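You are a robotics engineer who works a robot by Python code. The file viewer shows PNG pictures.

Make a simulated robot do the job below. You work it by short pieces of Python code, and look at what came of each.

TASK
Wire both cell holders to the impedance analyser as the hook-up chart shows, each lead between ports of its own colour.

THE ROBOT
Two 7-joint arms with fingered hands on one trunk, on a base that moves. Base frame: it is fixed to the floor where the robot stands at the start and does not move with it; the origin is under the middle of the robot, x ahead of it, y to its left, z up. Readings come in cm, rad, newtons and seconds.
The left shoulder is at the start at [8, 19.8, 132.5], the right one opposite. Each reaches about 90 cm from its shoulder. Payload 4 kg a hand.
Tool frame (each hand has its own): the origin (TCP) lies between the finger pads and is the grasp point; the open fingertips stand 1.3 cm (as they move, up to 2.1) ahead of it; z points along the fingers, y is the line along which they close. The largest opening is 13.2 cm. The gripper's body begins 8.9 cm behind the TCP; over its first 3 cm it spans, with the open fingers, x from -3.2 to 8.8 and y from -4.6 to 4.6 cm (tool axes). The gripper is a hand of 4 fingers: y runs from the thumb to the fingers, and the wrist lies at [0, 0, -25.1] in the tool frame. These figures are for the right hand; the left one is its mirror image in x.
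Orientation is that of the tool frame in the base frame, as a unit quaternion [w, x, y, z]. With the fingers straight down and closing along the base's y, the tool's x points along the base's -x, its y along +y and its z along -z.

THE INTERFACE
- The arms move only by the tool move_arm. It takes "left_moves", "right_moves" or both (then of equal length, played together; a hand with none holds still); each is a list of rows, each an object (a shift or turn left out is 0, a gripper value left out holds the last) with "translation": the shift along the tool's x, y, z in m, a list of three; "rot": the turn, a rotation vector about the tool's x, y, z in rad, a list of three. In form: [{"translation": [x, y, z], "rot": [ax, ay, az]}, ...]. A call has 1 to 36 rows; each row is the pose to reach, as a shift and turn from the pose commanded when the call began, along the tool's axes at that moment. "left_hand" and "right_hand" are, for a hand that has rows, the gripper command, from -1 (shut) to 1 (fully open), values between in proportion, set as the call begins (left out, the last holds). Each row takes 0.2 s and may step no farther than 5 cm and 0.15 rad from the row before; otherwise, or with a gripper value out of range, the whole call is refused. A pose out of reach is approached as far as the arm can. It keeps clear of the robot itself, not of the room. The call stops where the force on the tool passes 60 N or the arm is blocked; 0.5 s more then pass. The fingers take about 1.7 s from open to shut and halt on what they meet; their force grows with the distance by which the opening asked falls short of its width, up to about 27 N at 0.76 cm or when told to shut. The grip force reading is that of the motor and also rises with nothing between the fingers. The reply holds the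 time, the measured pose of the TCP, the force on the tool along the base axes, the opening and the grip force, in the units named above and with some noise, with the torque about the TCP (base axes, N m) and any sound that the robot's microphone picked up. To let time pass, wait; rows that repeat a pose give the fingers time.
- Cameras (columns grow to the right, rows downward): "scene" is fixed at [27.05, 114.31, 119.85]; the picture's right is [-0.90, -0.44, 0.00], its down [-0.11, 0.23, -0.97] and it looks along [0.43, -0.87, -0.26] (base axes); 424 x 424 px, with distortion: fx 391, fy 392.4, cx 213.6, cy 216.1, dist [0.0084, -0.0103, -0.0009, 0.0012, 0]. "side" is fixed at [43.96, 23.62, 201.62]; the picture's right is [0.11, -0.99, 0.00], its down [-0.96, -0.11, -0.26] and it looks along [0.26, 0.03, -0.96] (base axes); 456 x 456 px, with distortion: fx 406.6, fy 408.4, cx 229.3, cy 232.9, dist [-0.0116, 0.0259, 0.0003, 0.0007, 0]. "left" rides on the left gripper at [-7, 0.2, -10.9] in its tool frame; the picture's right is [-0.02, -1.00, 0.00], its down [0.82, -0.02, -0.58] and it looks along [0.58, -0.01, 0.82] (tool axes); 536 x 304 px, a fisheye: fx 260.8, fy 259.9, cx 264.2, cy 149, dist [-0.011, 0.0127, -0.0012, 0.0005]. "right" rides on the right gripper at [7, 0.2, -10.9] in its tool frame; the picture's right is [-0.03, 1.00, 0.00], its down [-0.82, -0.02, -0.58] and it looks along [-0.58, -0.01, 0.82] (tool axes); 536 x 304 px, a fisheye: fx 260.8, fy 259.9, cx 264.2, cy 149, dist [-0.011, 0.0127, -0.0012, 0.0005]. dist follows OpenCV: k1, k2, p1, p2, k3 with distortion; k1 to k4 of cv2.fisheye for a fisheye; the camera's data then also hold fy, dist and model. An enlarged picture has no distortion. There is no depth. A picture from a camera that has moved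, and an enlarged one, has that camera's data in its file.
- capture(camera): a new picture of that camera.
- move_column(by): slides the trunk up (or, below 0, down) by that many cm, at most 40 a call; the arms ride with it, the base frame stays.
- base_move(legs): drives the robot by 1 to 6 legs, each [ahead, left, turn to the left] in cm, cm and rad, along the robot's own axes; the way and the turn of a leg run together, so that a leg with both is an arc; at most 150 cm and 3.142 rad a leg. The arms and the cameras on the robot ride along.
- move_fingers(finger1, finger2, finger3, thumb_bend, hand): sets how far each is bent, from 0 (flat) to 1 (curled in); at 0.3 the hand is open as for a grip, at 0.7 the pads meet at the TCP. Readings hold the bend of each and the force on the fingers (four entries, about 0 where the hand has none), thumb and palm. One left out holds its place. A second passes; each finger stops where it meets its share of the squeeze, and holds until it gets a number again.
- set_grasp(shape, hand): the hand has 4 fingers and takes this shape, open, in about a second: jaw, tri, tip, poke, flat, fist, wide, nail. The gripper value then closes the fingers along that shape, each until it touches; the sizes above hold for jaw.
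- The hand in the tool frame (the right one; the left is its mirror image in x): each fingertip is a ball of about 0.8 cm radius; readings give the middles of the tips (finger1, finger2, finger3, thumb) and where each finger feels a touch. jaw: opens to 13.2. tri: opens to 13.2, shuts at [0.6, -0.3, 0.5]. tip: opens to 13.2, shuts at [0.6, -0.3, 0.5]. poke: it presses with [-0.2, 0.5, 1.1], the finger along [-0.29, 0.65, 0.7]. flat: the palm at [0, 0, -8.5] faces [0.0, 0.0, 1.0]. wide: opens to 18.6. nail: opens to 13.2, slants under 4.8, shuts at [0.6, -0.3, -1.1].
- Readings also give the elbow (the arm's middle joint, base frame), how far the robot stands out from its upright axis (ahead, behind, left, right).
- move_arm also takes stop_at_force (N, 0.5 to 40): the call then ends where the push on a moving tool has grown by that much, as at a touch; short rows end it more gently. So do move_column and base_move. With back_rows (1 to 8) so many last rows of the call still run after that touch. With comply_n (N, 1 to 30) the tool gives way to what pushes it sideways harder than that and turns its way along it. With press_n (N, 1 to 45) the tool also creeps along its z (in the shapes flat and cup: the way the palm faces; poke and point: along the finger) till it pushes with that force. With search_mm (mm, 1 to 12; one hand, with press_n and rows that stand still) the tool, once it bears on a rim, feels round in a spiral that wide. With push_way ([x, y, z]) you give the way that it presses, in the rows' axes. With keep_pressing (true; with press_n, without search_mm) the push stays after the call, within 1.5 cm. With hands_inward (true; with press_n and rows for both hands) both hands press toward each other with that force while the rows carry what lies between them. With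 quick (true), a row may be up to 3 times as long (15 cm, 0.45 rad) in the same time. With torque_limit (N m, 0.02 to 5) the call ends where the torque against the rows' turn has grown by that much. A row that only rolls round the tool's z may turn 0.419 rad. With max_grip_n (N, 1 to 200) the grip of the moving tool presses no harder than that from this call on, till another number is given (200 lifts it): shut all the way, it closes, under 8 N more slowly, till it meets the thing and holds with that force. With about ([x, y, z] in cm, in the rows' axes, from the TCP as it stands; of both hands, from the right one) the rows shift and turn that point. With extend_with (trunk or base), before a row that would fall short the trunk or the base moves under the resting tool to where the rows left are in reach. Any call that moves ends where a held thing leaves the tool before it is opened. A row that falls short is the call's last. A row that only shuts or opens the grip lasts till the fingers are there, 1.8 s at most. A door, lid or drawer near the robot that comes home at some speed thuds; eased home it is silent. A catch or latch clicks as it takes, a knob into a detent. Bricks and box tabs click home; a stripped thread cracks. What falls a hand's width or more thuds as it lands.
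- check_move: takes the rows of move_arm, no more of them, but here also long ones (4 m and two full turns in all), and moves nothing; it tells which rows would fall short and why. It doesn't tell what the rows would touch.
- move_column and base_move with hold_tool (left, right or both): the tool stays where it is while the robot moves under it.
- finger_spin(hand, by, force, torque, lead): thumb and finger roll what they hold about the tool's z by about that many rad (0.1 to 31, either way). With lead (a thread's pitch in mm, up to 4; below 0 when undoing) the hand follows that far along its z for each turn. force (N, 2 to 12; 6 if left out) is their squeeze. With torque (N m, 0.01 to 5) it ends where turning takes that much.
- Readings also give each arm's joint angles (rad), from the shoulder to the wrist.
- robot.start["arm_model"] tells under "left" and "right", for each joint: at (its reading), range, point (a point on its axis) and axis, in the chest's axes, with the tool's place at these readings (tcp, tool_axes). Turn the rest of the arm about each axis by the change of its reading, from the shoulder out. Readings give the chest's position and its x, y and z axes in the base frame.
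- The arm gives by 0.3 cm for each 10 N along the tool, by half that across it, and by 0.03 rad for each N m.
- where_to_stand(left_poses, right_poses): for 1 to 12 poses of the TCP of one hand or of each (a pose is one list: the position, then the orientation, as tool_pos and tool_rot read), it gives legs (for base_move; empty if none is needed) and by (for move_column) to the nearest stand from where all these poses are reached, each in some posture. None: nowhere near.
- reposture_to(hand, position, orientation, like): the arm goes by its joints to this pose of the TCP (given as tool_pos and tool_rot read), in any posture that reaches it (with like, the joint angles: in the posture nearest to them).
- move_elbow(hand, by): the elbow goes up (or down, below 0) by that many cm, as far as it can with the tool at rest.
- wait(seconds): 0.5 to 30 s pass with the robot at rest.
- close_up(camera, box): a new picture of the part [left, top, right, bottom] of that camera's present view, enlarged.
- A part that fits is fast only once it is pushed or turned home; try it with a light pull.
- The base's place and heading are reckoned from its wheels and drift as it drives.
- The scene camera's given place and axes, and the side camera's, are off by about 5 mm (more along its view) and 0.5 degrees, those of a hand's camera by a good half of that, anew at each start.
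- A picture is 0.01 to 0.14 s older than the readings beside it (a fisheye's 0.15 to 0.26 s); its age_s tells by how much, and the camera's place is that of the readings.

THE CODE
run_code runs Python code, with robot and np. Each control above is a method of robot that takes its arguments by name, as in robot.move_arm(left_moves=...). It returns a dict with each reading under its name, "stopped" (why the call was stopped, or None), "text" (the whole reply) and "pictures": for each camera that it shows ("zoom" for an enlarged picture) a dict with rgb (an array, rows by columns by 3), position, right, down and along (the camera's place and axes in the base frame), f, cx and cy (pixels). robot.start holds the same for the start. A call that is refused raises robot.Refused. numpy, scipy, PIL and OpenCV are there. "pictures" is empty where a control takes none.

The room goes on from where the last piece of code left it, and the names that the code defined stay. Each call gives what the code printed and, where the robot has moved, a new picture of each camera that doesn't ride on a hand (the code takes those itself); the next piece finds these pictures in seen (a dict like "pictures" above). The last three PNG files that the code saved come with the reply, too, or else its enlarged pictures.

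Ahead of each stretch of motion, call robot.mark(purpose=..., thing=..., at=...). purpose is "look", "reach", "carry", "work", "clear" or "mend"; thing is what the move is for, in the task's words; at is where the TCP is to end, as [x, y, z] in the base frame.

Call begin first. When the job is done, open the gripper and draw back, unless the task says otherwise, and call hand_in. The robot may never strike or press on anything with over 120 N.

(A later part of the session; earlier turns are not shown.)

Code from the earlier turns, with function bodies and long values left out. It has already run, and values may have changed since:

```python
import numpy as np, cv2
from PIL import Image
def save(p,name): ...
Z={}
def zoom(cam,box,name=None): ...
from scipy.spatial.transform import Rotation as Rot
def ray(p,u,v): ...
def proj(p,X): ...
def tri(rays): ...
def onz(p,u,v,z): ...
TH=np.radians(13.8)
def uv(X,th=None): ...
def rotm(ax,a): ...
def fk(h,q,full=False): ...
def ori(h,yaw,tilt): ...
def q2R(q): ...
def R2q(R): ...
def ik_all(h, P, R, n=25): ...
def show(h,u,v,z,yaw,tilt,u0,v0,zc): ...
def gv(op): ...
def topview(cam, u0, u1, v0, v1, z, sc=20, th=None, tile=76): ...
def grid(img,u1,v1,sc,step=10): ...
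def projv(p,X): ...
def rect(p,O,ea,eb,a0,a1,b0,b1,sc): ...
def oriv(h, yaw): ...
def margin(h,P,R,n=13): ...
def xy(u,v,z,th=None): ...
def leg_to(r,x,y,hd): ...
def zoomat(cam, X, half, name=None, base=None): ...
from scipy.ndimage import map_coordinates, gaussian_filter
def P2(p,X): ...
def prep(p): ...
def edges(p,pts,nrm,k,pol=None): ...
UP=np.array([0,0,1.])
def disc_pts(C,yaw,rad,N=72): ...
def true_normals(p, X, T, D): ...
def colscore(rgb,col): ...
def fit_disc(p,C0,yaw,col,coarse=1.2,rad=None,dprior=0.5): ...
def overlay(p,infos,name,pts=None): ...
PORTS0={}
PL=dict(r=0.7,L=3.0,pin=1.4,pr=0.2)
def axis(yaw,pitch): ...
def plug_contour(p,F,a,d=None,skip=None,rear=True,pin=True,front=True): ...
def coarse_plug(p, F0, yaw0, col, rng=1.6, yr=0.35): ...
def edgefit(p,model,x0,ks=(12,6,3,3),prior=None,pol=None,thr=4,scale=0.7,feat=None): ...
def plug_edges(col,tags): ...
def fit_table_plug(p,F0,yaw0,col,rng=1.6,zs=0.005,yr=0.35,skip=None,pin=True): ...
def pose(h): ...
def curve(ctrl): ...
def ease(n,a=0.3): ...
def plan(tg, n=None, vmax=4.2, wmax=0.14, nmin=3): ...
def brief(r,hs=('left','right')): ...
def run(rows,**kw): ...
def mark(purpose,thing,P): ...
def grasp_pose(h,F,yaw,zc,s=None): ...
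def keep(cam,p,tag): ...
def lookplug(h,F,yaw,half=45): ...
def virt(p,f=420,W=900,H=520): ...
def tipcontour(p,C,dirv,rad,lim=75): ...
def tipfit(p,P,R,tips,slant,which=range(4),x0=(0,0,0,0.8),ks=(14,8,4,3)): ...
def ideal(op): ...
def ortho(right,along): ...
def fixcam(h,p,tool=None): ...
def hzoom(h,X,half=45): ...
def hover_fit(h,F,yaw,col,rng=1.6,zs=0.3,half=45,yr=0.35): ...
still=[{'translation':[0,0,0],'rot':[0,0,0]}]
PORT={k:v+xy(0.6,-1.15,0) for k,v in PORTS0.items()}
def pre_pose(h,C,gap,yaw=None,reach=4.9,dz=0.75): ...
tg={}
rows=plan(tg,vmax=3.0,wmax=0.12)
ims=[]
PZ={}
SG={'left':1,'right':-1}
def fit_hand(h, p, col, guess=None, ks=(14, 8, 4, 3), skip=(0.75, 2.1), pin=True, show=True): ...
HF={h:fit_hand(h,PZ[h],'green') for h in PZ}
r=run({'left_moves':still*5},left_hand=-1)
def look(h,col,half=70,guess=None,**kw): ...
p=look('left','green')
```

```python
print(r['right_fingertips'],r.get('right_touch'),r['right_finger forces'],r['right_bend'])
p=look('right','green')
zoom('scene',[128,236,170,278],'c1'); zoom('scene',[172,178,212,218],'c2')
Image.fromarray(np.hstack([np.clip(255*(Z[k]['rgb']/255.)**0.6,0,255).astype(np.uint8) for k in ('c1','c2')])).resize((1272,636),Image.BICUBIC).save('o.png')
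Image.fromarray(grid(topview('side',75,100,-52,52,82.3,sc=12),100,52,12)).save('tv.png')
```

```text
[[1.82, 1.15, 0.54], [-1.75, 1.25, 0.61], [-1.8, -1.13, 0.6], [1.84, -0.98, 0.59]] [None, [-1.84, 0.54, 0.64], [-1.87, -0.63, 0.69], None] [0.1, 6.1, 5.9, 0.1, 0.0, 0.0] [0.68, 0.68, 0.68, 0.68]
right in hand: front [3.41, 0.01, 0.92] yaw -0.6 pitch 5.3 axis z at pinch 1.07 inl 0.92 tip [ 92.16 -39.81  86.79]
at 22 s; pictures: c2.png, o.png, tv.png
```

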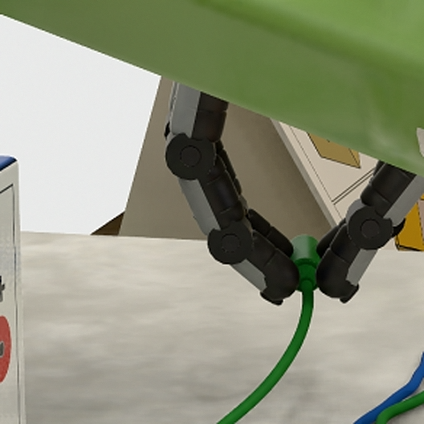

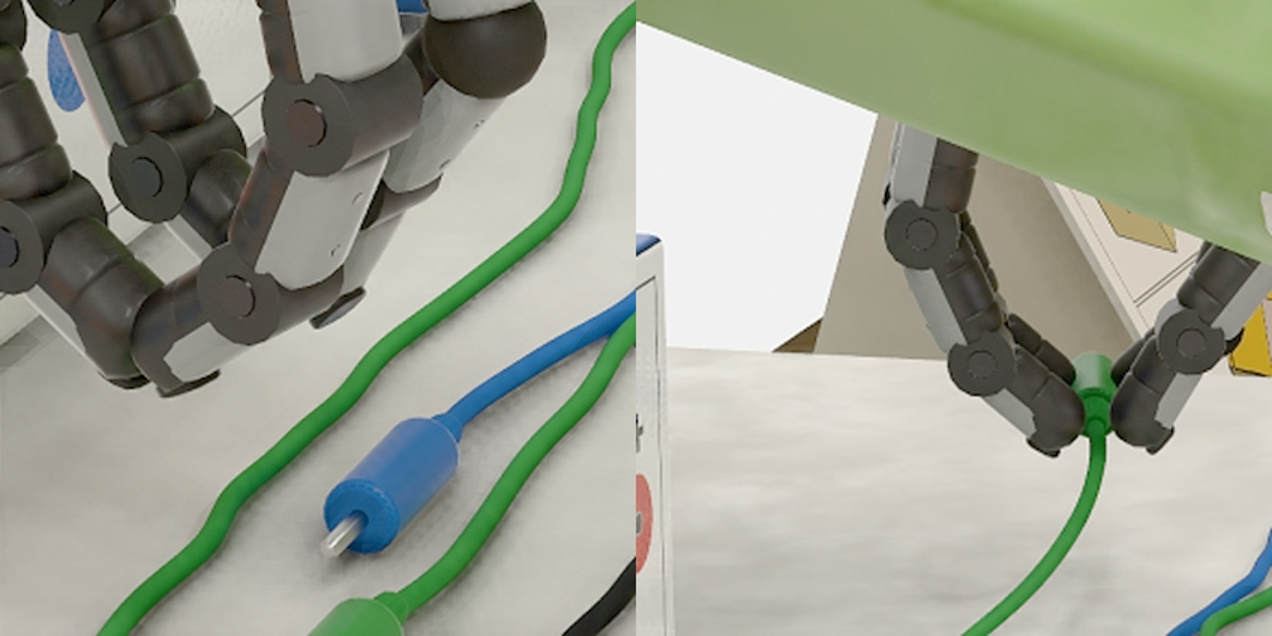

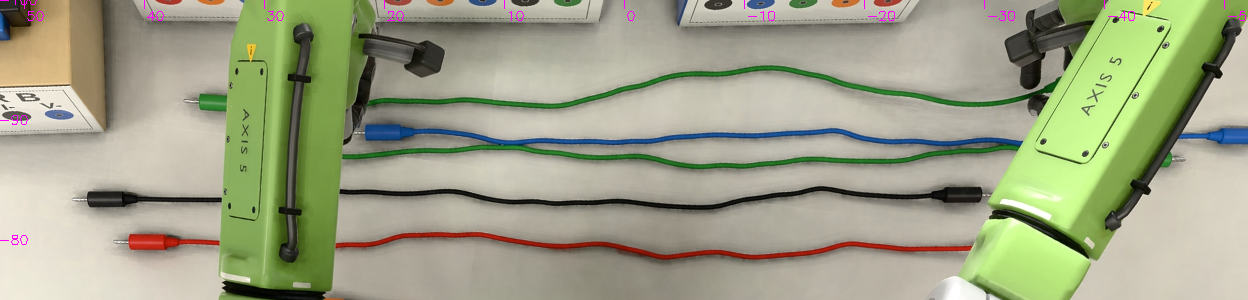

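```python
xl,im=hover_fit('left',xy(91.3,34.2,82.65),TH+np.pi/2,'green',zs=0.1); Image.fromarray(im).save('o.png')
ZTOUCH={'left':83.5,'right':83.42}
P,R=grasp_pose('left',xl[:3],xl[3],0,s=1.6); P[2]=ZTOUCH['left']+0.15
P0,_=pose('left'); rows=plan({'left':dict(P=P,R=R,via=[P0*0.4+P*0.6+[0,0,3.2],P+[0,0,4]],rs=(0,0.7))},n=10); print(uv(P),robot.check_move(**rows)['text'])
```

```text
left plug front [91.23 33.69 82.75] yaw 86.2 inl 0.94
[91.   30.3  83.65] every row is in reach
left fingertips at the last pose, as now bent (base frame): [[82.0, 49.5, 83.3], [81.3, 53.0, 83.4], [80.3, 52.8, 83.4], [81.1, 49.3, 83.3]]
at 22 s; pictures: scene, side, o.png
```

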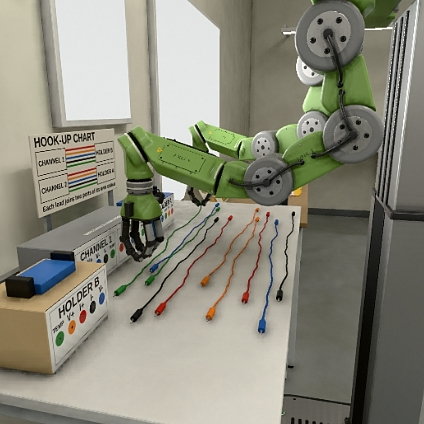

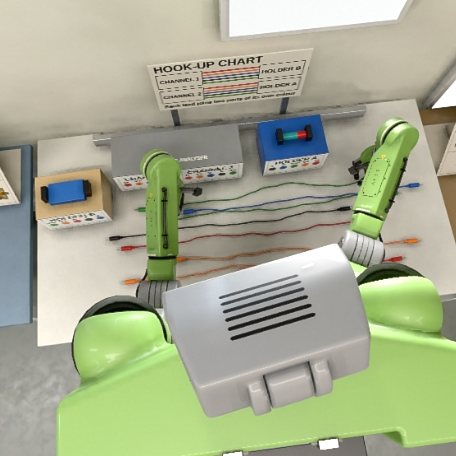

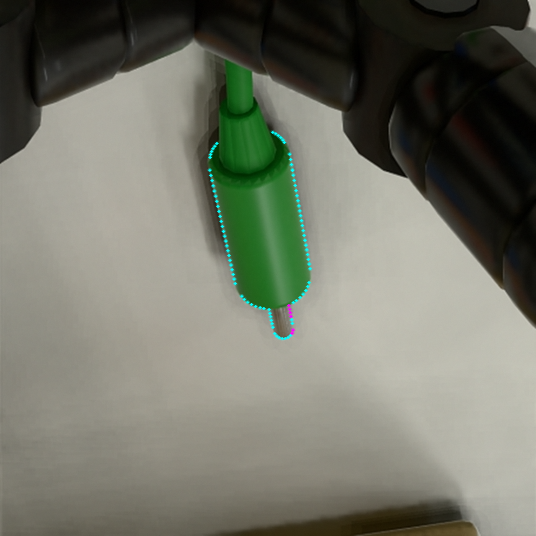

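```python
mark('mend','dropped plug of the first green lead',P)
r=run(rows,left_hand=gv(2.4))
p=look('left','green',guess=[3.4,0,0.7,0,0],skip=None)
r=run({'left_moves':still*6},press_n=3,left_hand=-1,max_grip_n=8)
print(r['left_fingertips'],r.get('left_touch'),r['left_bend'])
p=look('left','green'); overlay(p,[HF['left']],'o.png'); zoom('scene',[100,255,150,305],'c1');
print(r['right_fingertips'],r.get('right_touch'),r['right_finger forces'],r['right_bend'])
```

```text
t 24.1 stopped: None
  left uvz [91.02 30.31 83.67] yaw 86.2 zax [-0.003, -0.002] F [-0.49  0.53  0.  ] op 2.45 grip 0.0 [0.0, 0.1, 0.0, 0.0, 0.1, 0.0]
left in hand: front [3.57, 0.03, 0.99] yaw -0.1 pitch 0.1 axis z at pinch 0.99 inl 0.97 tip [91.37 35.28 82.67]
t 26.5 stopped: None
  left uvz [91.11 30.31 83.61] yaw 86.2 zax [-0.003, 0.0] F [-0.31 -0.85  3.7 ] op 0.11 grip 4.9 [0.0, 5.2, 6.3, 0.0, 0.0, 0.0]
[[-1.87, 0.44, 0.4], [1.78, 1.08, 0.48], [1.85, -1.2, 0.57], [-1.8, -0.6, 0.48]] [None, [1.77, 0.5, 0.81], [1.8, -0.71, 0.84], None] [0.72, 0.68, 0.68, 0.71]
left in hand: front [3.58, -0.08, 0.94] yaw -0.8 pitch 0.2 axis z at pinch 0.94 inl 0.86 tip [91.34 35.29 82.68]
[[1.82, 1.15, 0.54], [-1.83, 1.09, 0.48], [-1.83, -1.08, 0.57], [1.84, -0.98, 0.59]] [None, [-1.81, 0.65, 0.68], [-1.93, -0.61, 0.61], None] [0.0, 10.0, 10.1, 0.1, 0.1, 0.0] [0.68, 0.68, 0.68, 0.68]
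at 27 s; pictures: scene, side, o.png, c1.png
```

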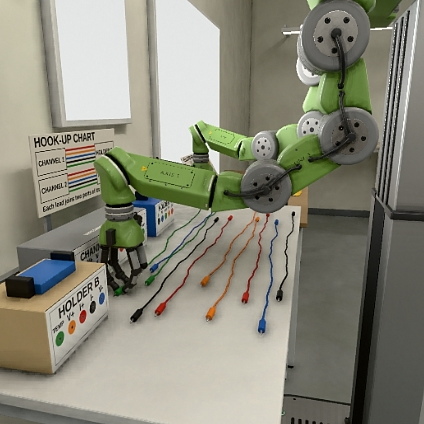

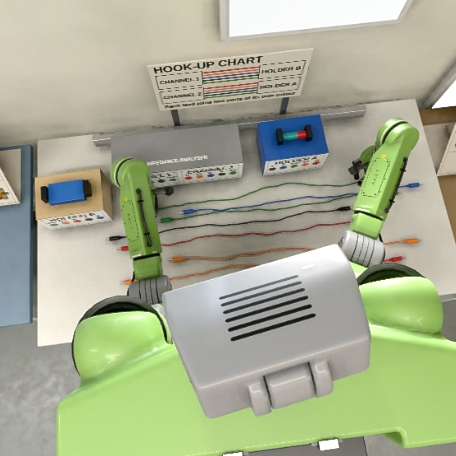

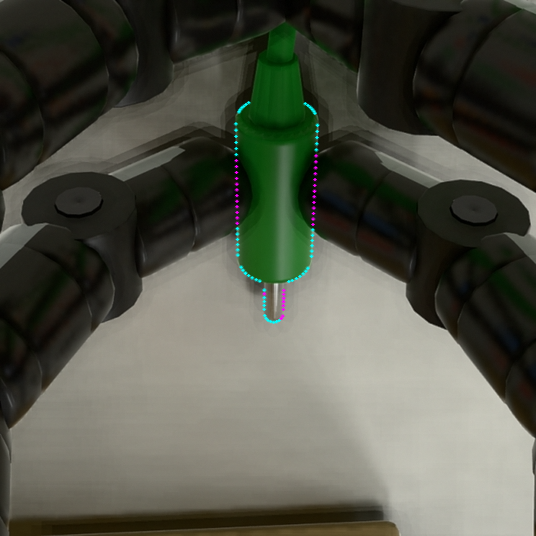

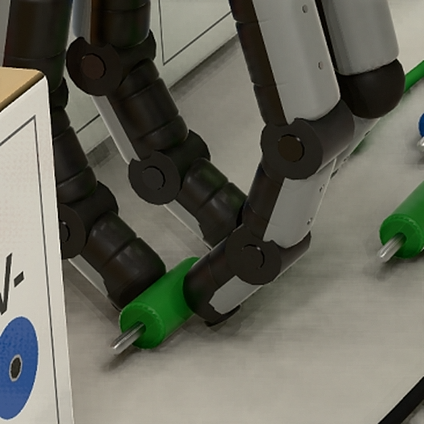

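```python
p=look('right','green')
r=run({'left_moves':still*5},press_n=10)
print(r['left_fingertips'],r.get('left_touch'),r['left_bend'])
p=look('left','green'); p=look('right','green'); print(r['right_finger forces'],r['right_fingertips'])
Image.fromarray(np.hstack([overlay(PZ[h],[HF[h]],None) for h in ('left','right')])).save('o.png'); zoom('scene',[100,255,150,305],'c1');
```

```text
right in hand: front [3.42, 0.01, 0.93] yaw -0.6 pitch 5.4 axis z at pinch 1.09 inl 0.92 tip [ 92.15 -39.83  86.79]
t 28.0 stopped: None
  left uvz [91.1  30.35 83.47] yaw 86.3 zax [0.001, 0.006] F [-2.84 -0.23 10.  ] op 0.12 grip 4.8 [0.1, 9.0, 11.7, 0.1, 0.1, 0.0]
[[-1.82, 0.27, 0.35], [1.71, 1.0, 0.42], [1.85, -1.2, 0.57], [-1.8, -0.6, 0.48]] [None, [1.76, 0.48, 0.63], [1.8, -0.71, 0.66], None] [0.72, 0.69, 0.68, 0.71]
left in hand: front [3.56, -0.12, 0.84] yaw -0.7 pitch -0.2 axis z at pinch 0.83 inl 0.9 tip [91.28 35.31 82.65]
right in hand: front [3.42, 0.0, 0.93] yaw -0.6 pitch 5.4 axis z at pinch 1.09 inl 0.92 tip [ 92.18 -40.    86.95]
[0.0, 10.0, 10.3, 0.0, 0.0, 0.1] [[1.82, 1.15, 0.54], [-1.83, 1.09, 0.48], [-1.83, -1.08, 0.57], [1.84, -0.98, 0.59]]
at 28 s; pictures: scene, side, o.png, c1.png
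```

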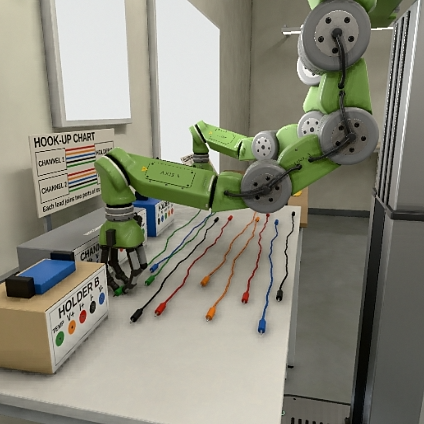

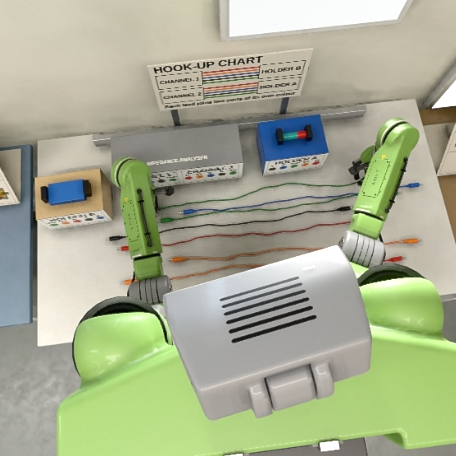

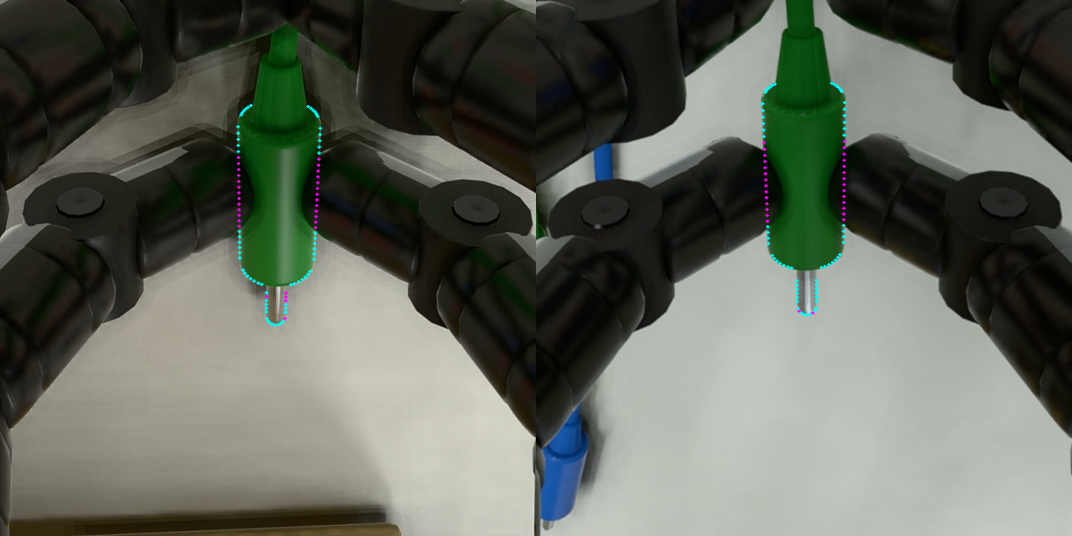

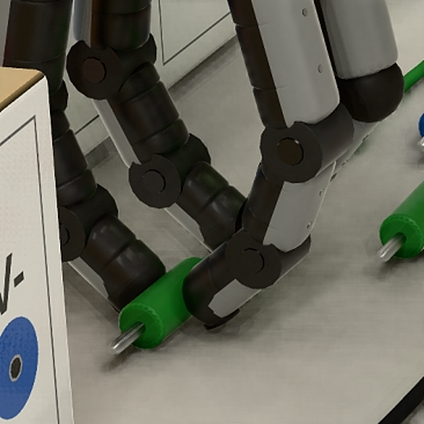

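```python
tg={}
for h,key,s in (('left',('2','green'),1),('right',('A','green'),-1)):
    P0,_=pose(h); P,R=pre_pose(h,PORT[key],2.0,dz=0.9); a=uv(P0); b=uv(P)
    tg[h]=dict(P=P,R=R,via=[xy(a[0]-0.5,a[1]-s*1,a[2]+(12 if h=='left' else 7)),xy(87.5,b[1]+s*1,b[2]+5)],rs=(0.15,0.88))
rows=plan(tg,vmax=3.0,wmax=0.12); print(len(rows['left_moves']),robot.check_move(**rows)['text'].split('\n')[0])
mark('carry','first green lead',tg['left']['P'])
r=run(rows)
for h in ('left','right'): print(r[h+'_fingertips'],r.get(h+'_touch'))
for h in ('left','right'): look(h,'green')
Image.fromarray(np.hstack([overlay(PZ[h],[HF[h]],None) for h in ('left','right')])).save('o.png'); zoom('scene',[130,190,200,260],'c1');
Image.fromarray(grid(topview('side',70,100,-52,52,82.3,sc=12),100,52,12)).save('tv.png')
```

```text
24 every row is in reach
t 33.3 stopped: None
  left uvz [90.77  3.5  87.57] yaw -0.2 zax [-0.003, -0.006] F [-0.05 -0.19  0.5 ] op 0.01 grip 5.4 [0.0, 4.7, 4.4, 0.0, 0.0, 0.0]
  right uvz [ 90.69 -15.07  87.9 ] yaw 0.1 zax [-0.002, -0.004] F [-0.55 -1.   -0.4 ] op 0.54 grip 0.0 [0.0, 10.0, 11.6, 0.0, 0.0, 0.0]
[[-1.82, 0.27, 0.35], [1.79, 1.04, 0.57], [1.79, -1.08, 0.51], [-1.8, -0.6, 0.48]] [None, [1.86, 0.58, 0.85], [1.93, -0.63, 0.84], None]
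[[1.82, 1.15, 0.54], [-1.83, 1.09, 0.48], [-1.75, -1.14, 0.63], [1.84, -0.98, 0.59]] [None, [-1.91, 0.55, 0.8], [-1.91, -0.6, 0.71], None]
left in hand: front [3.67, -0.02, 1.07] yaw -0.2 pitch 2.7 axis z at pinch 1.16 inl 0.92 tip [95.85  3.5  86.55]
right in hand: front [3.37, -0.0, 1.0] yaw -0.2 pitch 3.2 axis z at pinch 1.08 inl 0.62 tip [ 95.47 -15.07  86.97]
at 33 s; pictures: scene, side, o.png, c1.png, tv.png
```

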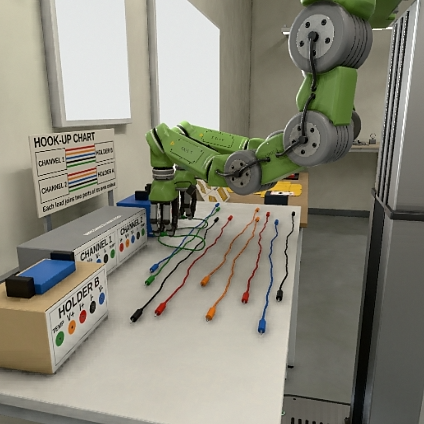

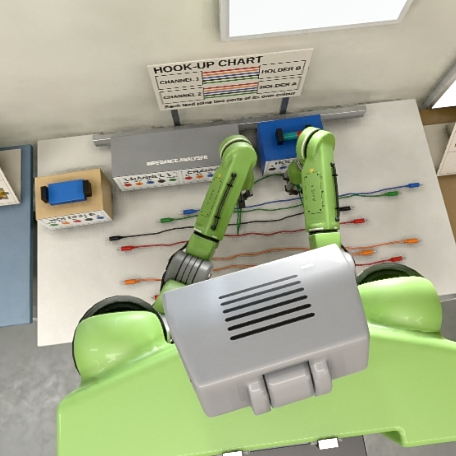

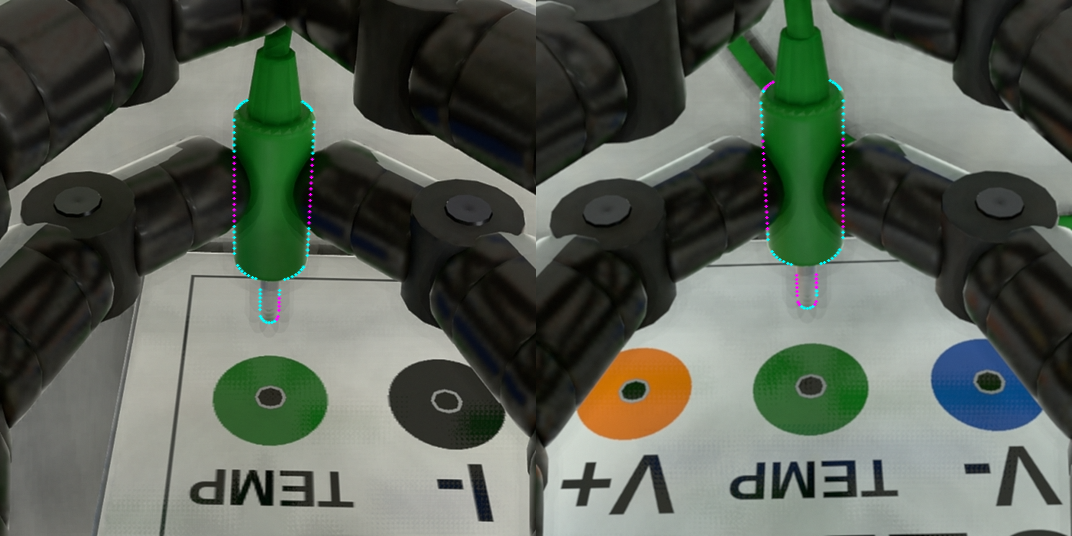

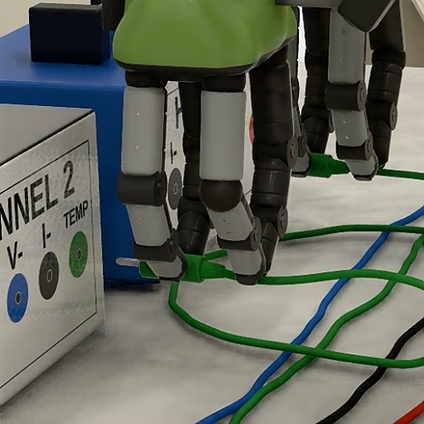

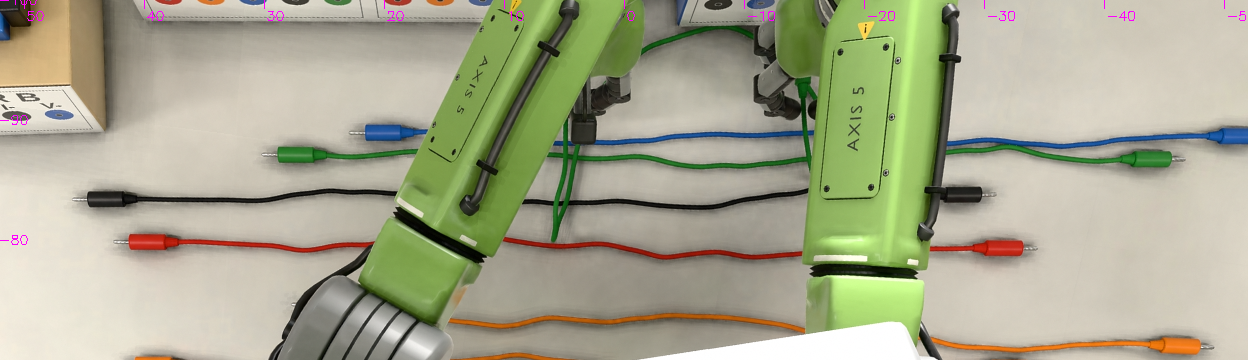

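```python
def port_fit(h,key,yaw=None,p=None,coarse=1.0):
    yaw=TH if yaw is None else yaw
    p=p or hzoom(h,PORT[key],45)
    x,inf=fit_disc(p,PORT[key],yaw,key[1],coarse=coarse,dprior=3); inf['p']=p; inf['C']=x
    print(h,key,'port',uv(x),'inl',inf['inl']); return x,inf
PF={}
for h,keys in (('left',[('2','green'),('2','black')]),('right',[('A','green'),('A','orange'),('A','blue')])):
    for key in keys: PF[key]=port_fit(h,key)
ims=[]
for h in ('left','right'):
    P,R=pose(h); p=hzoom(h,P+R@np.array([2.9*SG[h],0,0.9]),45); PZ[h]=p; HF[h]=fit_hand(h,p,'green',guess=HF[h]['x'],ks=(8,4,3)); ims.append(overlay(p,[HF[h]],None))
Image.fromarray(np.hstack(ims)).save('o.png')
ps=zoom('scene',[130,215,172,250],'c1'); print(ps['f'])
SC=robot.start['pictures']['scene']
xs,infs=fit_disc(ps,PORTS0['2','green'],TH,'green',coarse=1.6,dprior=0.01); print(uv(xs),infs['inl'],infs['px'])
off=xs-PF['2','green'][0]; print('offset',uv(off))
X,Xo,w,_=plug_contour(ps,HF['left']['F']+off,HF['left']['a'])
overlay(ps,[infs,dict(pts=P2(ps,X),ok=w,e=0*w)],None)
Image.fromarray(cv2.resize(np.hstack([ps['rgb'],overlay(ps,[infs,dict(pts=P2(ps,X),ok=w,e=0*w)],None)]),None,fx=1.7,fy=1.7,interpolation=cv2.INTER_CUBIC)).save('o2.png')
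```

```text
left ('2', 'green') port [97.77  3.55 86.7 ] inl 1.0
left ('2', 'black') port [97.72  6.92 86.75] inl 0.83
right ('A', 'green') port [ 97.69 -15.06  86.93] inl 1.0
right ('A', 'orange') port [ 97.72 -18.44  86.95] inl 0.79
right ('A', 'blue') port [ 97.73 -11.64  86.85] inl 0.68
left in hand: front [3.6, -0.01, 0.99] yaw -0.1 pitch 1.8 axis z at pinch 1.05 inl 0.77 tip [95.78  3.49 86.61]
right in hand: front [3.31, 0.0, 0.92] yaw -0.3 pitch 2.4 axis z at pinch 0.99 inl 0.73 tip [ 95.41 -15.07  87.02]
3939.5
[97.28  3.13 86.12] 1.0 [129.95 206.66]
offset [-0.49 -0.42 -0.58]
at 33 s; pictures: o.png, c1.png, o2.png
```

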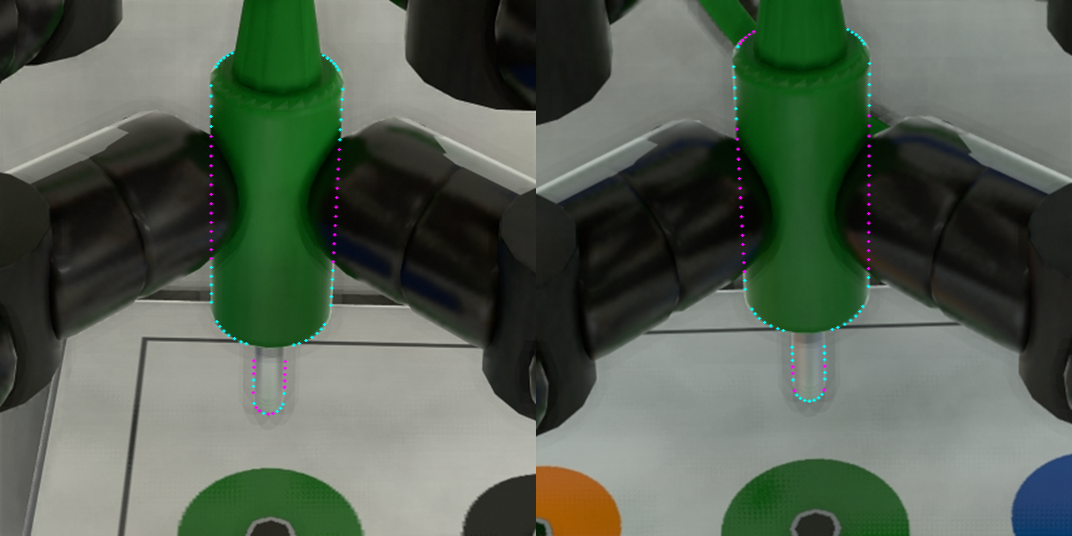

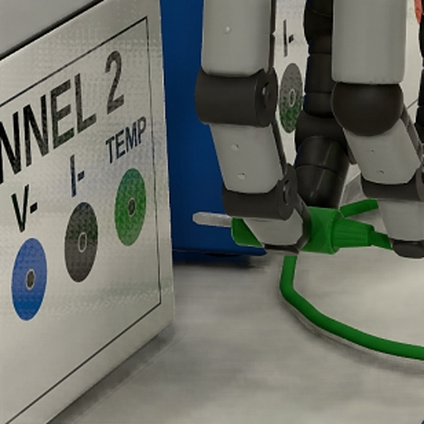

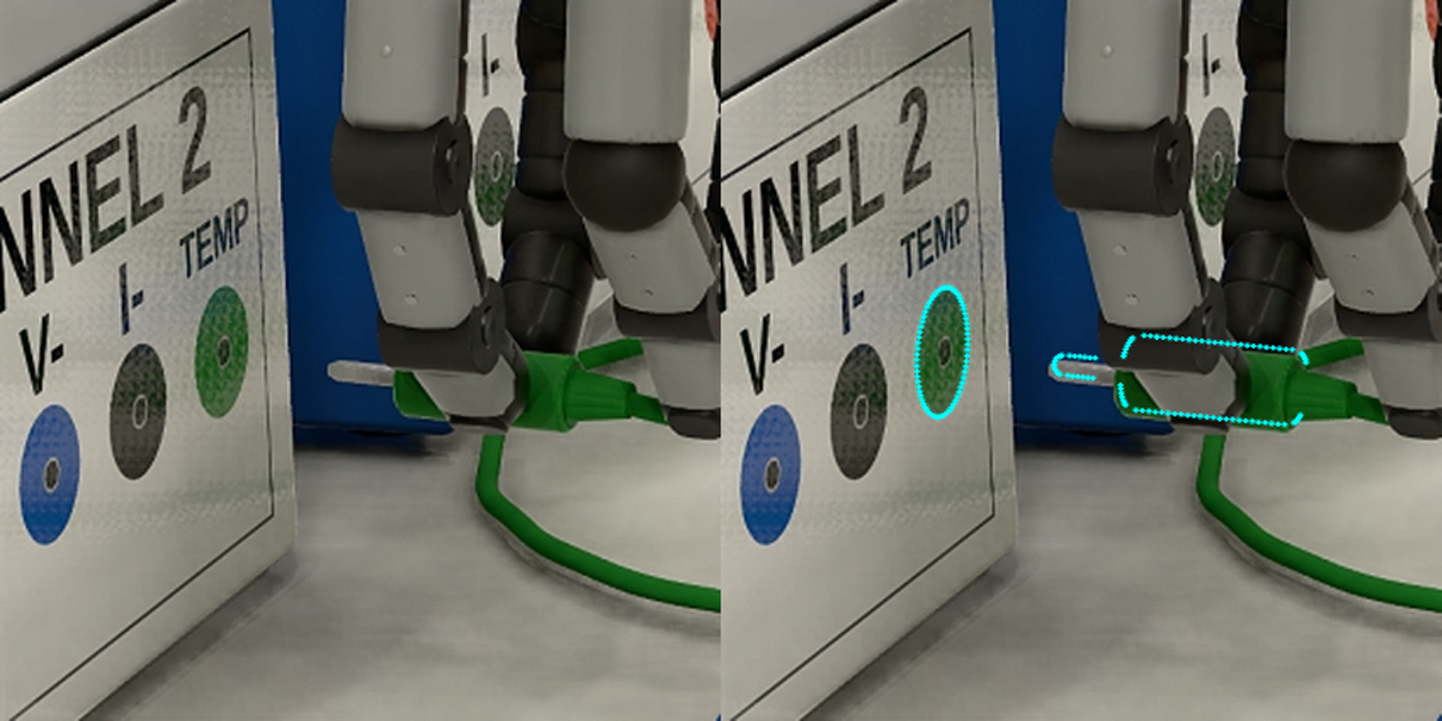

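```python
def aligned(h,tip,a,C,n,gap,frac=1.0):
    P,R=pose(h); w=np.cross(a,n); Q=Rot.from_rotvec(w*frac).as_matrix()
    return C-gap*n+Q@(P-tip), Q@R
NRM={'1':TH-np.radians(0.6),'2':TH-np.radians(0.6),'A':TH+np.radians(0.3),'B':TH+np.radians(1.5)}
h='left'; key=('2','green'); n_=axis(NRM['2'],0)
tip=xy(95.85,3.495,86.52); a_=HF[h]['a']
P,R=aligned(h,tip,a_,PF[key][0],n_,0.25)
mark('work','green plug into channel 2',P+n_*1.65)
P0,_=pose(h); r=run(plan({h:dict(P=P,R=R,via=[P-n_*0.8])},n=5))
def check(h,key,col=None,half=55,scene=True,name='o.png'):
    P,R=pose(h); p=hzoom(h,P+R@np.array([3.3*SG[h],0,0.9]),half); PZ[h]=p
    HF[h]=fit_hand(h,p,key[1],guess=HF[h]['x'],ks=(8,4,3),pin=False)
    x,inf=port_fit(h,key,NRM[key[0]],coarse=0.6); PF[key]=(x,inf)
    print('  hole - tip (u,v,z):',uv(x-HF[h]['tip']))
    im=overlay(p,[HF[h]],None,pts=[P2(p,x)])
    if scene:
        ps=zoomat('scene',x+off-axis(TH,0)*1.8,18,base=SC); im=np.hstack([im,cv2.resize(ps['rgb'],(536,536),interpolation=cv2.INTER_CUBIC)]); PZ['scene']=ps
    Image.fromarray(im).save(name)
check(h,key)
```

```text
t 34.8 stopped: None
  left uvz [92.57  3.67 87.92] yaw -0.7 zax [-0.029, -0.006] F [ 0.97 -0.65 -0.2 ] op 0.01 grip 5.6 [0.1, 4.7, 4.5, 0.0, 0.0, 0.0]
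left in hand: front [3.63, -0.01, 1.03] yaw -0.1 pitch 2.2 axis z at pinch 1.10 inl 0.92 tip [97.58  3.61 86.79]
left ('2', 'green') port [97.82  3.68 86.73] inl 0.96
  hole - tip (u,v,z): [ 0.25  0.07 -0.06]
at 35 s; pictures: scene, side, o.png
```

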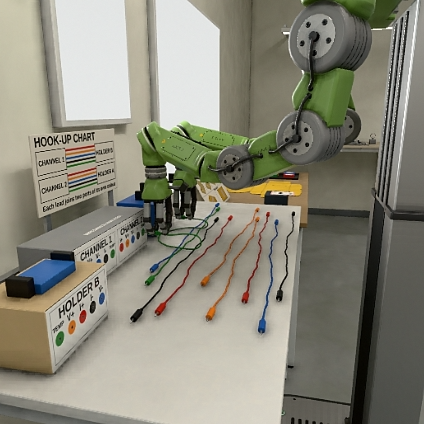

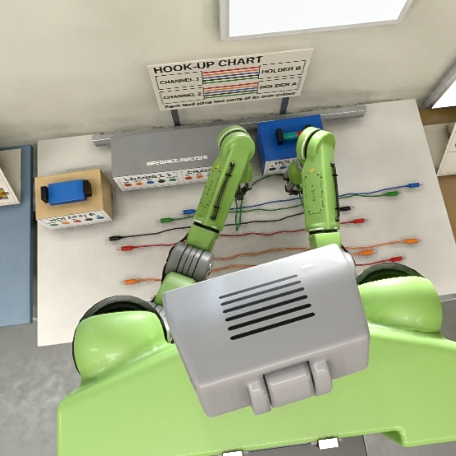

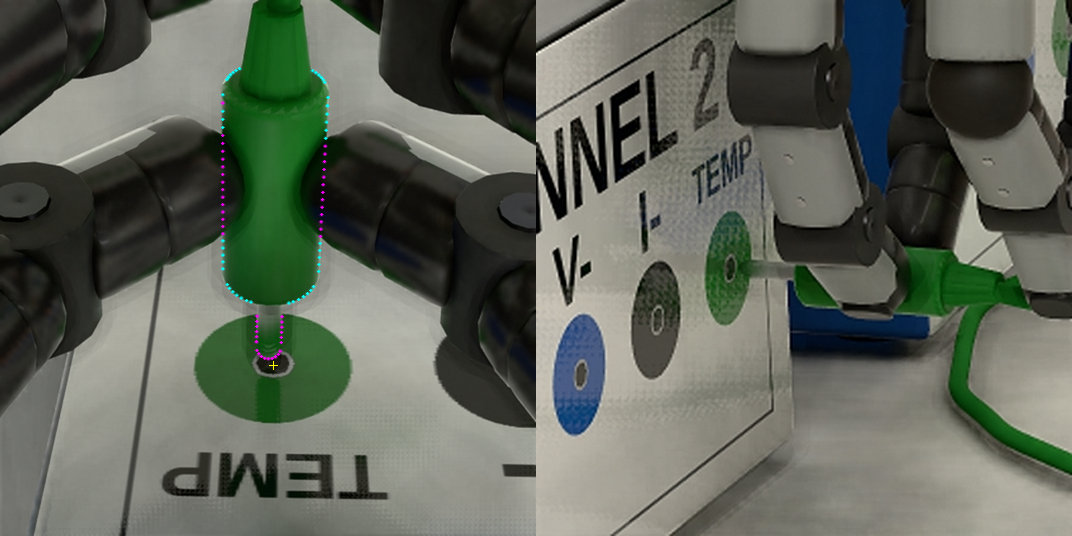

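```python
def relrows(h,shifts):
    P,R=pose(h); return {h+'_moves':[{'translation':[float(a) for a in R.T@np.array(s)/100],'rot':[0,0,0]} for s in shifts]}
lat=xy(0,0.07,-0.02)
sh=[lat+n_*d for d in np.arange(0.12,1.75,0.12)]
P0,_=pose(h)
r=run(relrows(h,sh+[sh[-1]]*2),stop_at_force=6)
print('moved',uv(pose(h)[0]-P0),r.get('left_mean force'),r['left_fingertips'])
check(h,key)
```

```text
t 37.7 stopped: stopped in row 12 (left hand): the force on the tool changed by as much as was asked; the commanded pose now lies on the row's line, as far along as the tool got
  left uvz [93.5   3.81 87.8 ] yaw -0.6 zax [-0.027, -0.007] F [-3.44 -1.01  0.9 ] op 0.04 grip 7.1 [0.0, 6.6, 5.8, 0.1, 0.0, 0.0]
  >> stopped in row 12 (left hand): the force on the tool changed by as much as was asked; the commanded pose now lies on the row's line, as far along as the tool got
moved [ 0.93  0.14 -0.12] None [[-1.82, 0.27, 0.35], [1.79, 1.04, 0.57], [1.79, -1.08, 0.51], [-1.8, -0.64, 0.36]]
left in hand: front [3.55, 0.02, 0.92] yaw 0.8 pitch 4.0 axis z at pinch 1.04 inl 0.88 tip [98.42  3.71 86.85]
left ('2', 'green') port [97.74  3.71 86.76] inl 0.81
  hole - tip (u,v,z): [-0.68  0.   -0.09]
at 38 s; pictures: scene, side, o.png
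```

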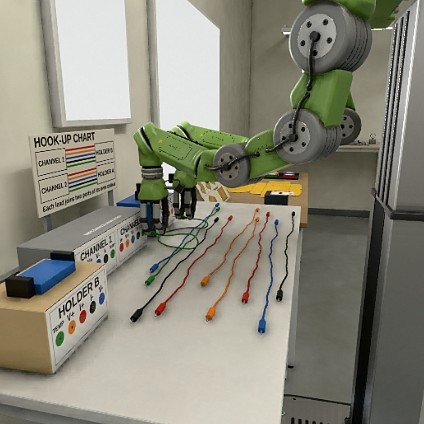

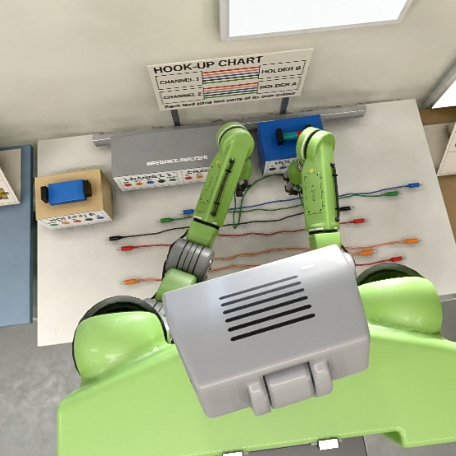

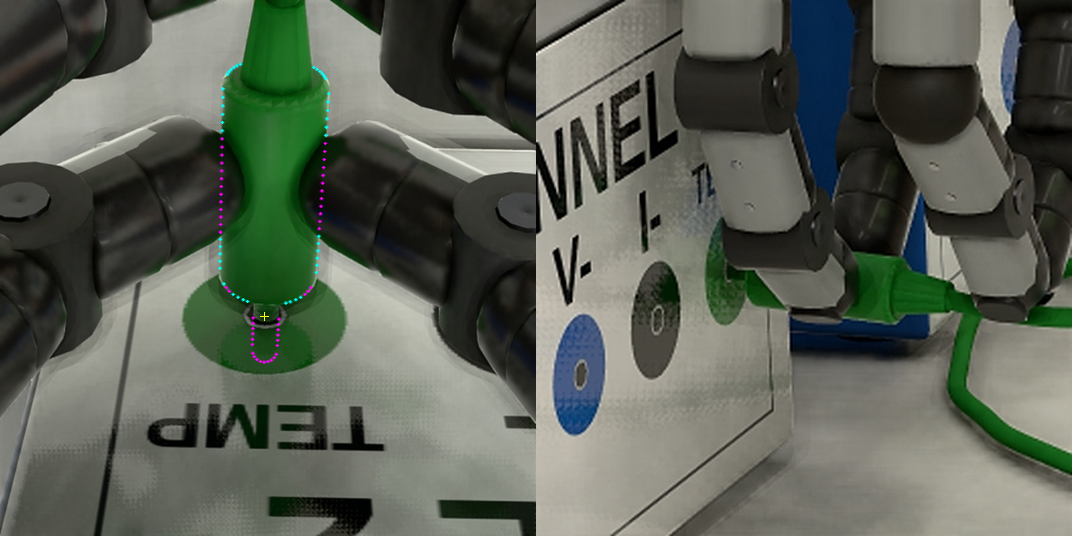

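```python
sh=[xy(0,-0.03,0.1)*min(1,d/0.24)+n_*d for d in np.arange(0.12,1.25,0.12)]
P0,_=pose(h)
r=run(relrows(h,sh+[sh[-1]]*2),stop_at_force=12,max_grip_n=15)
print('moved',uv(pose(h)[0]-P0),r.get('left_mean force'),r['left_fingertips'])
check(h,key)
```

```text
t 40.5 stopped: None
  left uvz [94.65  3.76 88.17] yaw -0.7 zax [-0.027, -0.009] F [-6.38  0.43  4.6 ] op 0.03 grip 5.3 [0.1, 5.0, 5.6, 0.0, 0.1, 0.0]
moved [ 1.15 -0.05  0.37] [-5.56, -0.82, 4.69] [[-1.82, 0.27, 0.35], [1.78, 0.81, 0.34], [1.9, -0.81, 0.39], [-1.8, -0.64, 0.36]]
left in hand: front [3.41, 0.01, 0.97] yaw 0.7 pitch 11.0 axis z at pinch 1.28 inl 0.46 tip [99.42  3.67 87.34]
left ('2', 'green') port [97.15  3.72 87.5 ] inl 0.29
  hole - tip (u,v,z): [-2.27  0.05  0.16]
at 41 s; pictures: scene, side, o.png
```

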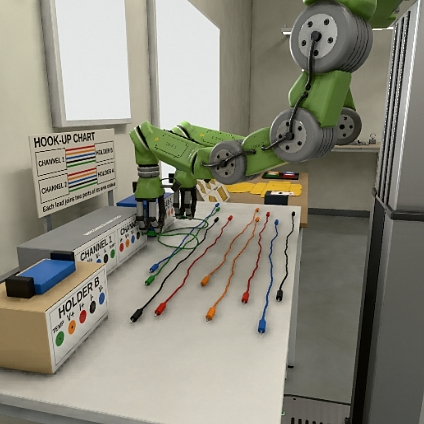

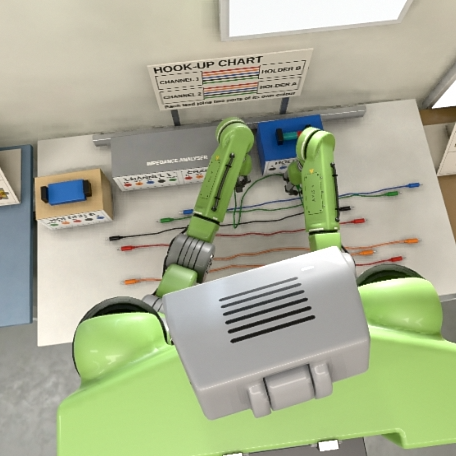

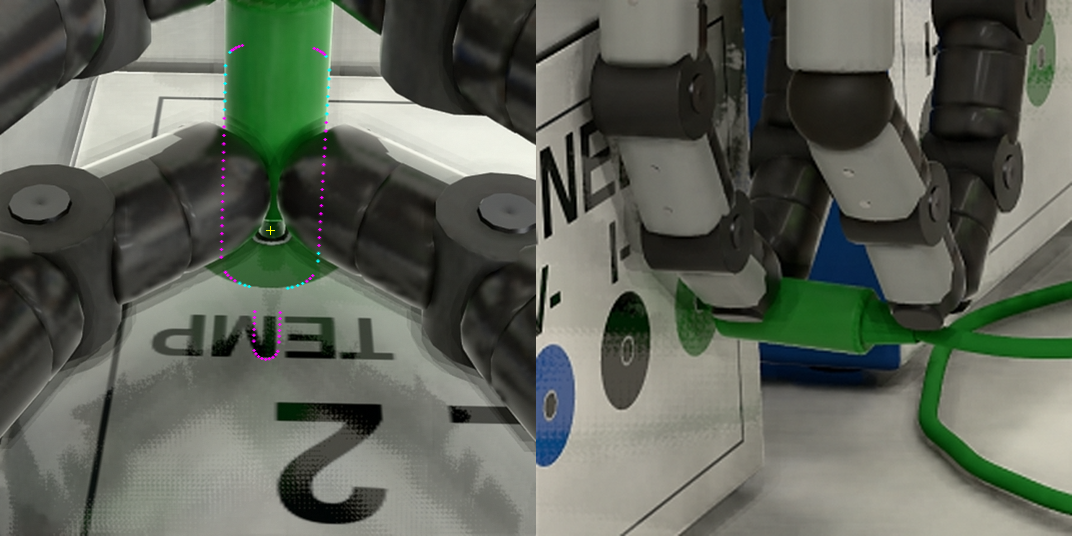

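```python
P0,_=pose(h); P=xy(92.0,3.72,87.6)
mark('mend','green plug half in channel 2',P)
rows=plan({h:dict(P=P,R=oriv(h,NRM['2']),via=[P0+xy(-1.5,0,0.3)])},n=6)
rows[h+'_moves']=still+rows[h+'_moves']
r=run(rows,left_hand=gv(2.0))
P,R=pose(h); p=hzoom(h,P+R@np.array([3.6,0,0.9]),55); PZ[h]=p
HF[h]=fit_hand(h,p,'green',guess=[5.0,0,0.9,0,0.05],ks=(20,12,6,3),skip=(2.3,3),pin=False)
x,inf=port_fit(h,key,NRM['2'],coarse=0.6); print('hole - tip',uv(x-HF[h]['tip']))
ps=zoomat('scene',PF[key][0]*0+xy(97.8,3.68,86.73)+off-axis(TH,0)*2.5,18,base=SC)
Image.fromarray(np.hstack([overlay(p,[HF[h]],None),cv2.resize(ps['rgb'],(536,536),interpolation=cv2.INTER_CUBIC)])).save('o.png')
```

```text
t 43.5 stopped: None
  left uvz [92.1   3.72 87.54] yaw -0.6 zax [-0.004, 0.001] F [ 0.34 -0.29  0.5 ] op 2.0 grip 0.0 [0.0, 0.0, 0.0, 0.0, 0.1, 0.1]
left in hand: front [4.92, -0.07, 0.7] yaw 0.1 pitch 1.1 axis z at pinch 0.76 inl 0.95 tip [98.42  3.72 86.85]
left ('2', 'green') port [97.72  3.71 86.75] inl 0.81
hole - tip [-0.7  -0.01 -0.09]
at 44 s; pictures: scene, side, o.png
```

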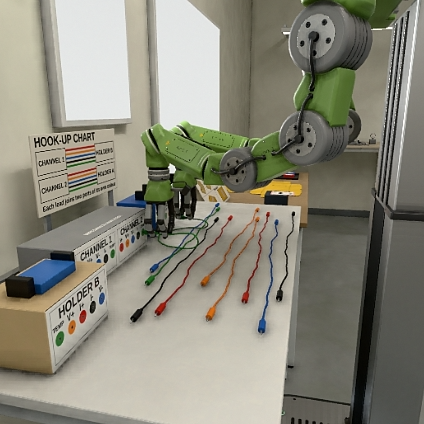

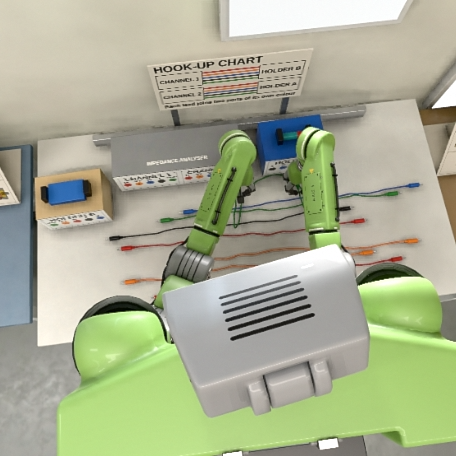

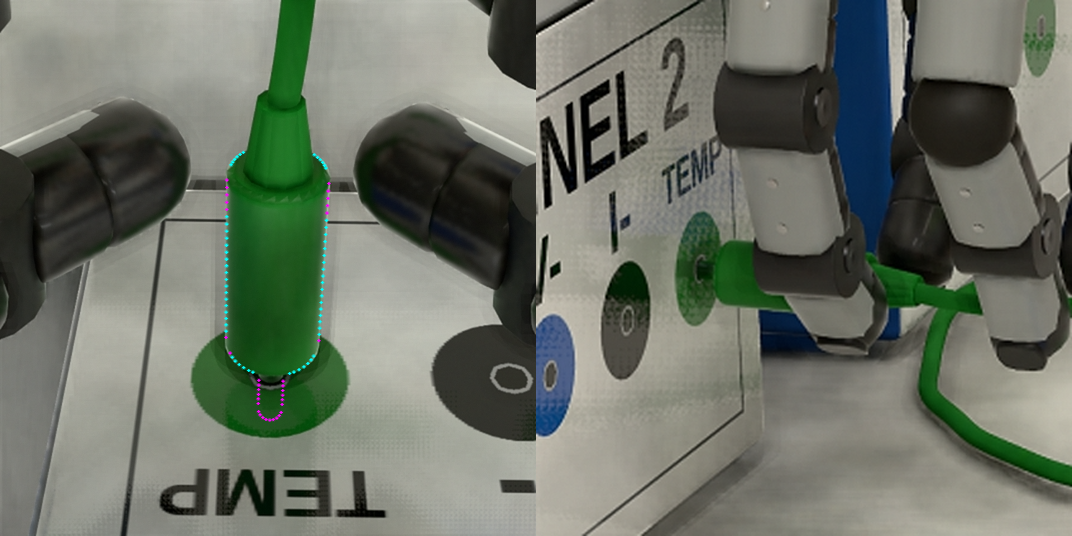

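```python
F=HF[h]['F']; P=F-n_*(3.45+1.8); P[2]=F[2]-0.07+0.5; P0,_=pose(h)
rows=plan({h:dict(P=P,R=oriv(h,NRM['2']))},n=2); rows[h+'_moves']+=[rows[h+'_moves'][-1]]*3
r=run(rows,left_hand=-1,max_grip_n=16); print(r['left_fingertips'],r.get('left_touch'))
P0,_=pose(h); mark('work','green plug into channel 2',P0+n_*0.9)
sh=[n_*d for d in np.arange(0.15,1.6,0.15)]
r=run(relrows(h,sh+[sh[-1]]*2),stop_at_force=18)
print('moved',uv(pose(h)[0]-P0),r.get('left_mean force'),r['left_fingertips'],r.get('left_touch'))
def pics(h,C,name='o.png',xo=3.6):
    P,R=pose(h); p=hzoom(h,P+R@np.array([xo*SG[h],0,0.9]),55); PZ[h]=p
    ps=zoomat('scene',C+off-axis(TH,0)*2.5,18,base=SC)
    Image.fromarray(np.hstack([p['rgb'],cv2.resize(ps['rgb'],(536,536),interpolation=cv2.INTER_CUBIC)])).save(name)
C2g=xy(97.78,3.7,86.74); pics(h,C2g)
```

```text
t 45.0 stopped: None
  left uvz [91.87  3.74 87.24] yaw -0.7 zax [0.001, 0.004] F [-0.44 -0.1   0.3 ] op 0.0 grip 7.3 [0.0, 4.1, 4.2, 0.0, 0.1, 0.1]
[[-1.82, 0.89, 0.61], [1.75, 0.98, 0.47], [1.8, -0.96, 0.48], [-1.82, -0.64, 0.71]] [None, [1.99, 0.4, 0.6], [1.96, -0.45, 0.48], None]
t 47.7 stopped: stopped in row 11 (left hand): the force on the tool changed by as much as was asked; the commanded pose now lies on the row's line, as far along as the tool got
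  left uvz [92.48  3.69 87.  ] yaw -0.8 zax [-0.01, 0.003] F [-5.46  0.    1.1 ] op 0.0 grip 15.6 [0.0, 15.0, 14.8, 0.0, 0.0, 0.1]
  >> heard: snap
  >> stopped in row 11 (left hand): the force on the tool changed by as much as was asked; the commanded pose now lies on the row's line, as far along as the tool got
moved [ 0.6  -0.06 -0.24] None [[-1.82, 0.89, 0.61], [1.76, 0.91, 0.55], [1.89, -0.81, 0.55], [-1.82, -0.64, 0.71]] [None, [1.94, 0.37, 0.25], [2.0, -0.39, 0.32], None]
at 48 s; pictures: scene, side, o.png
```

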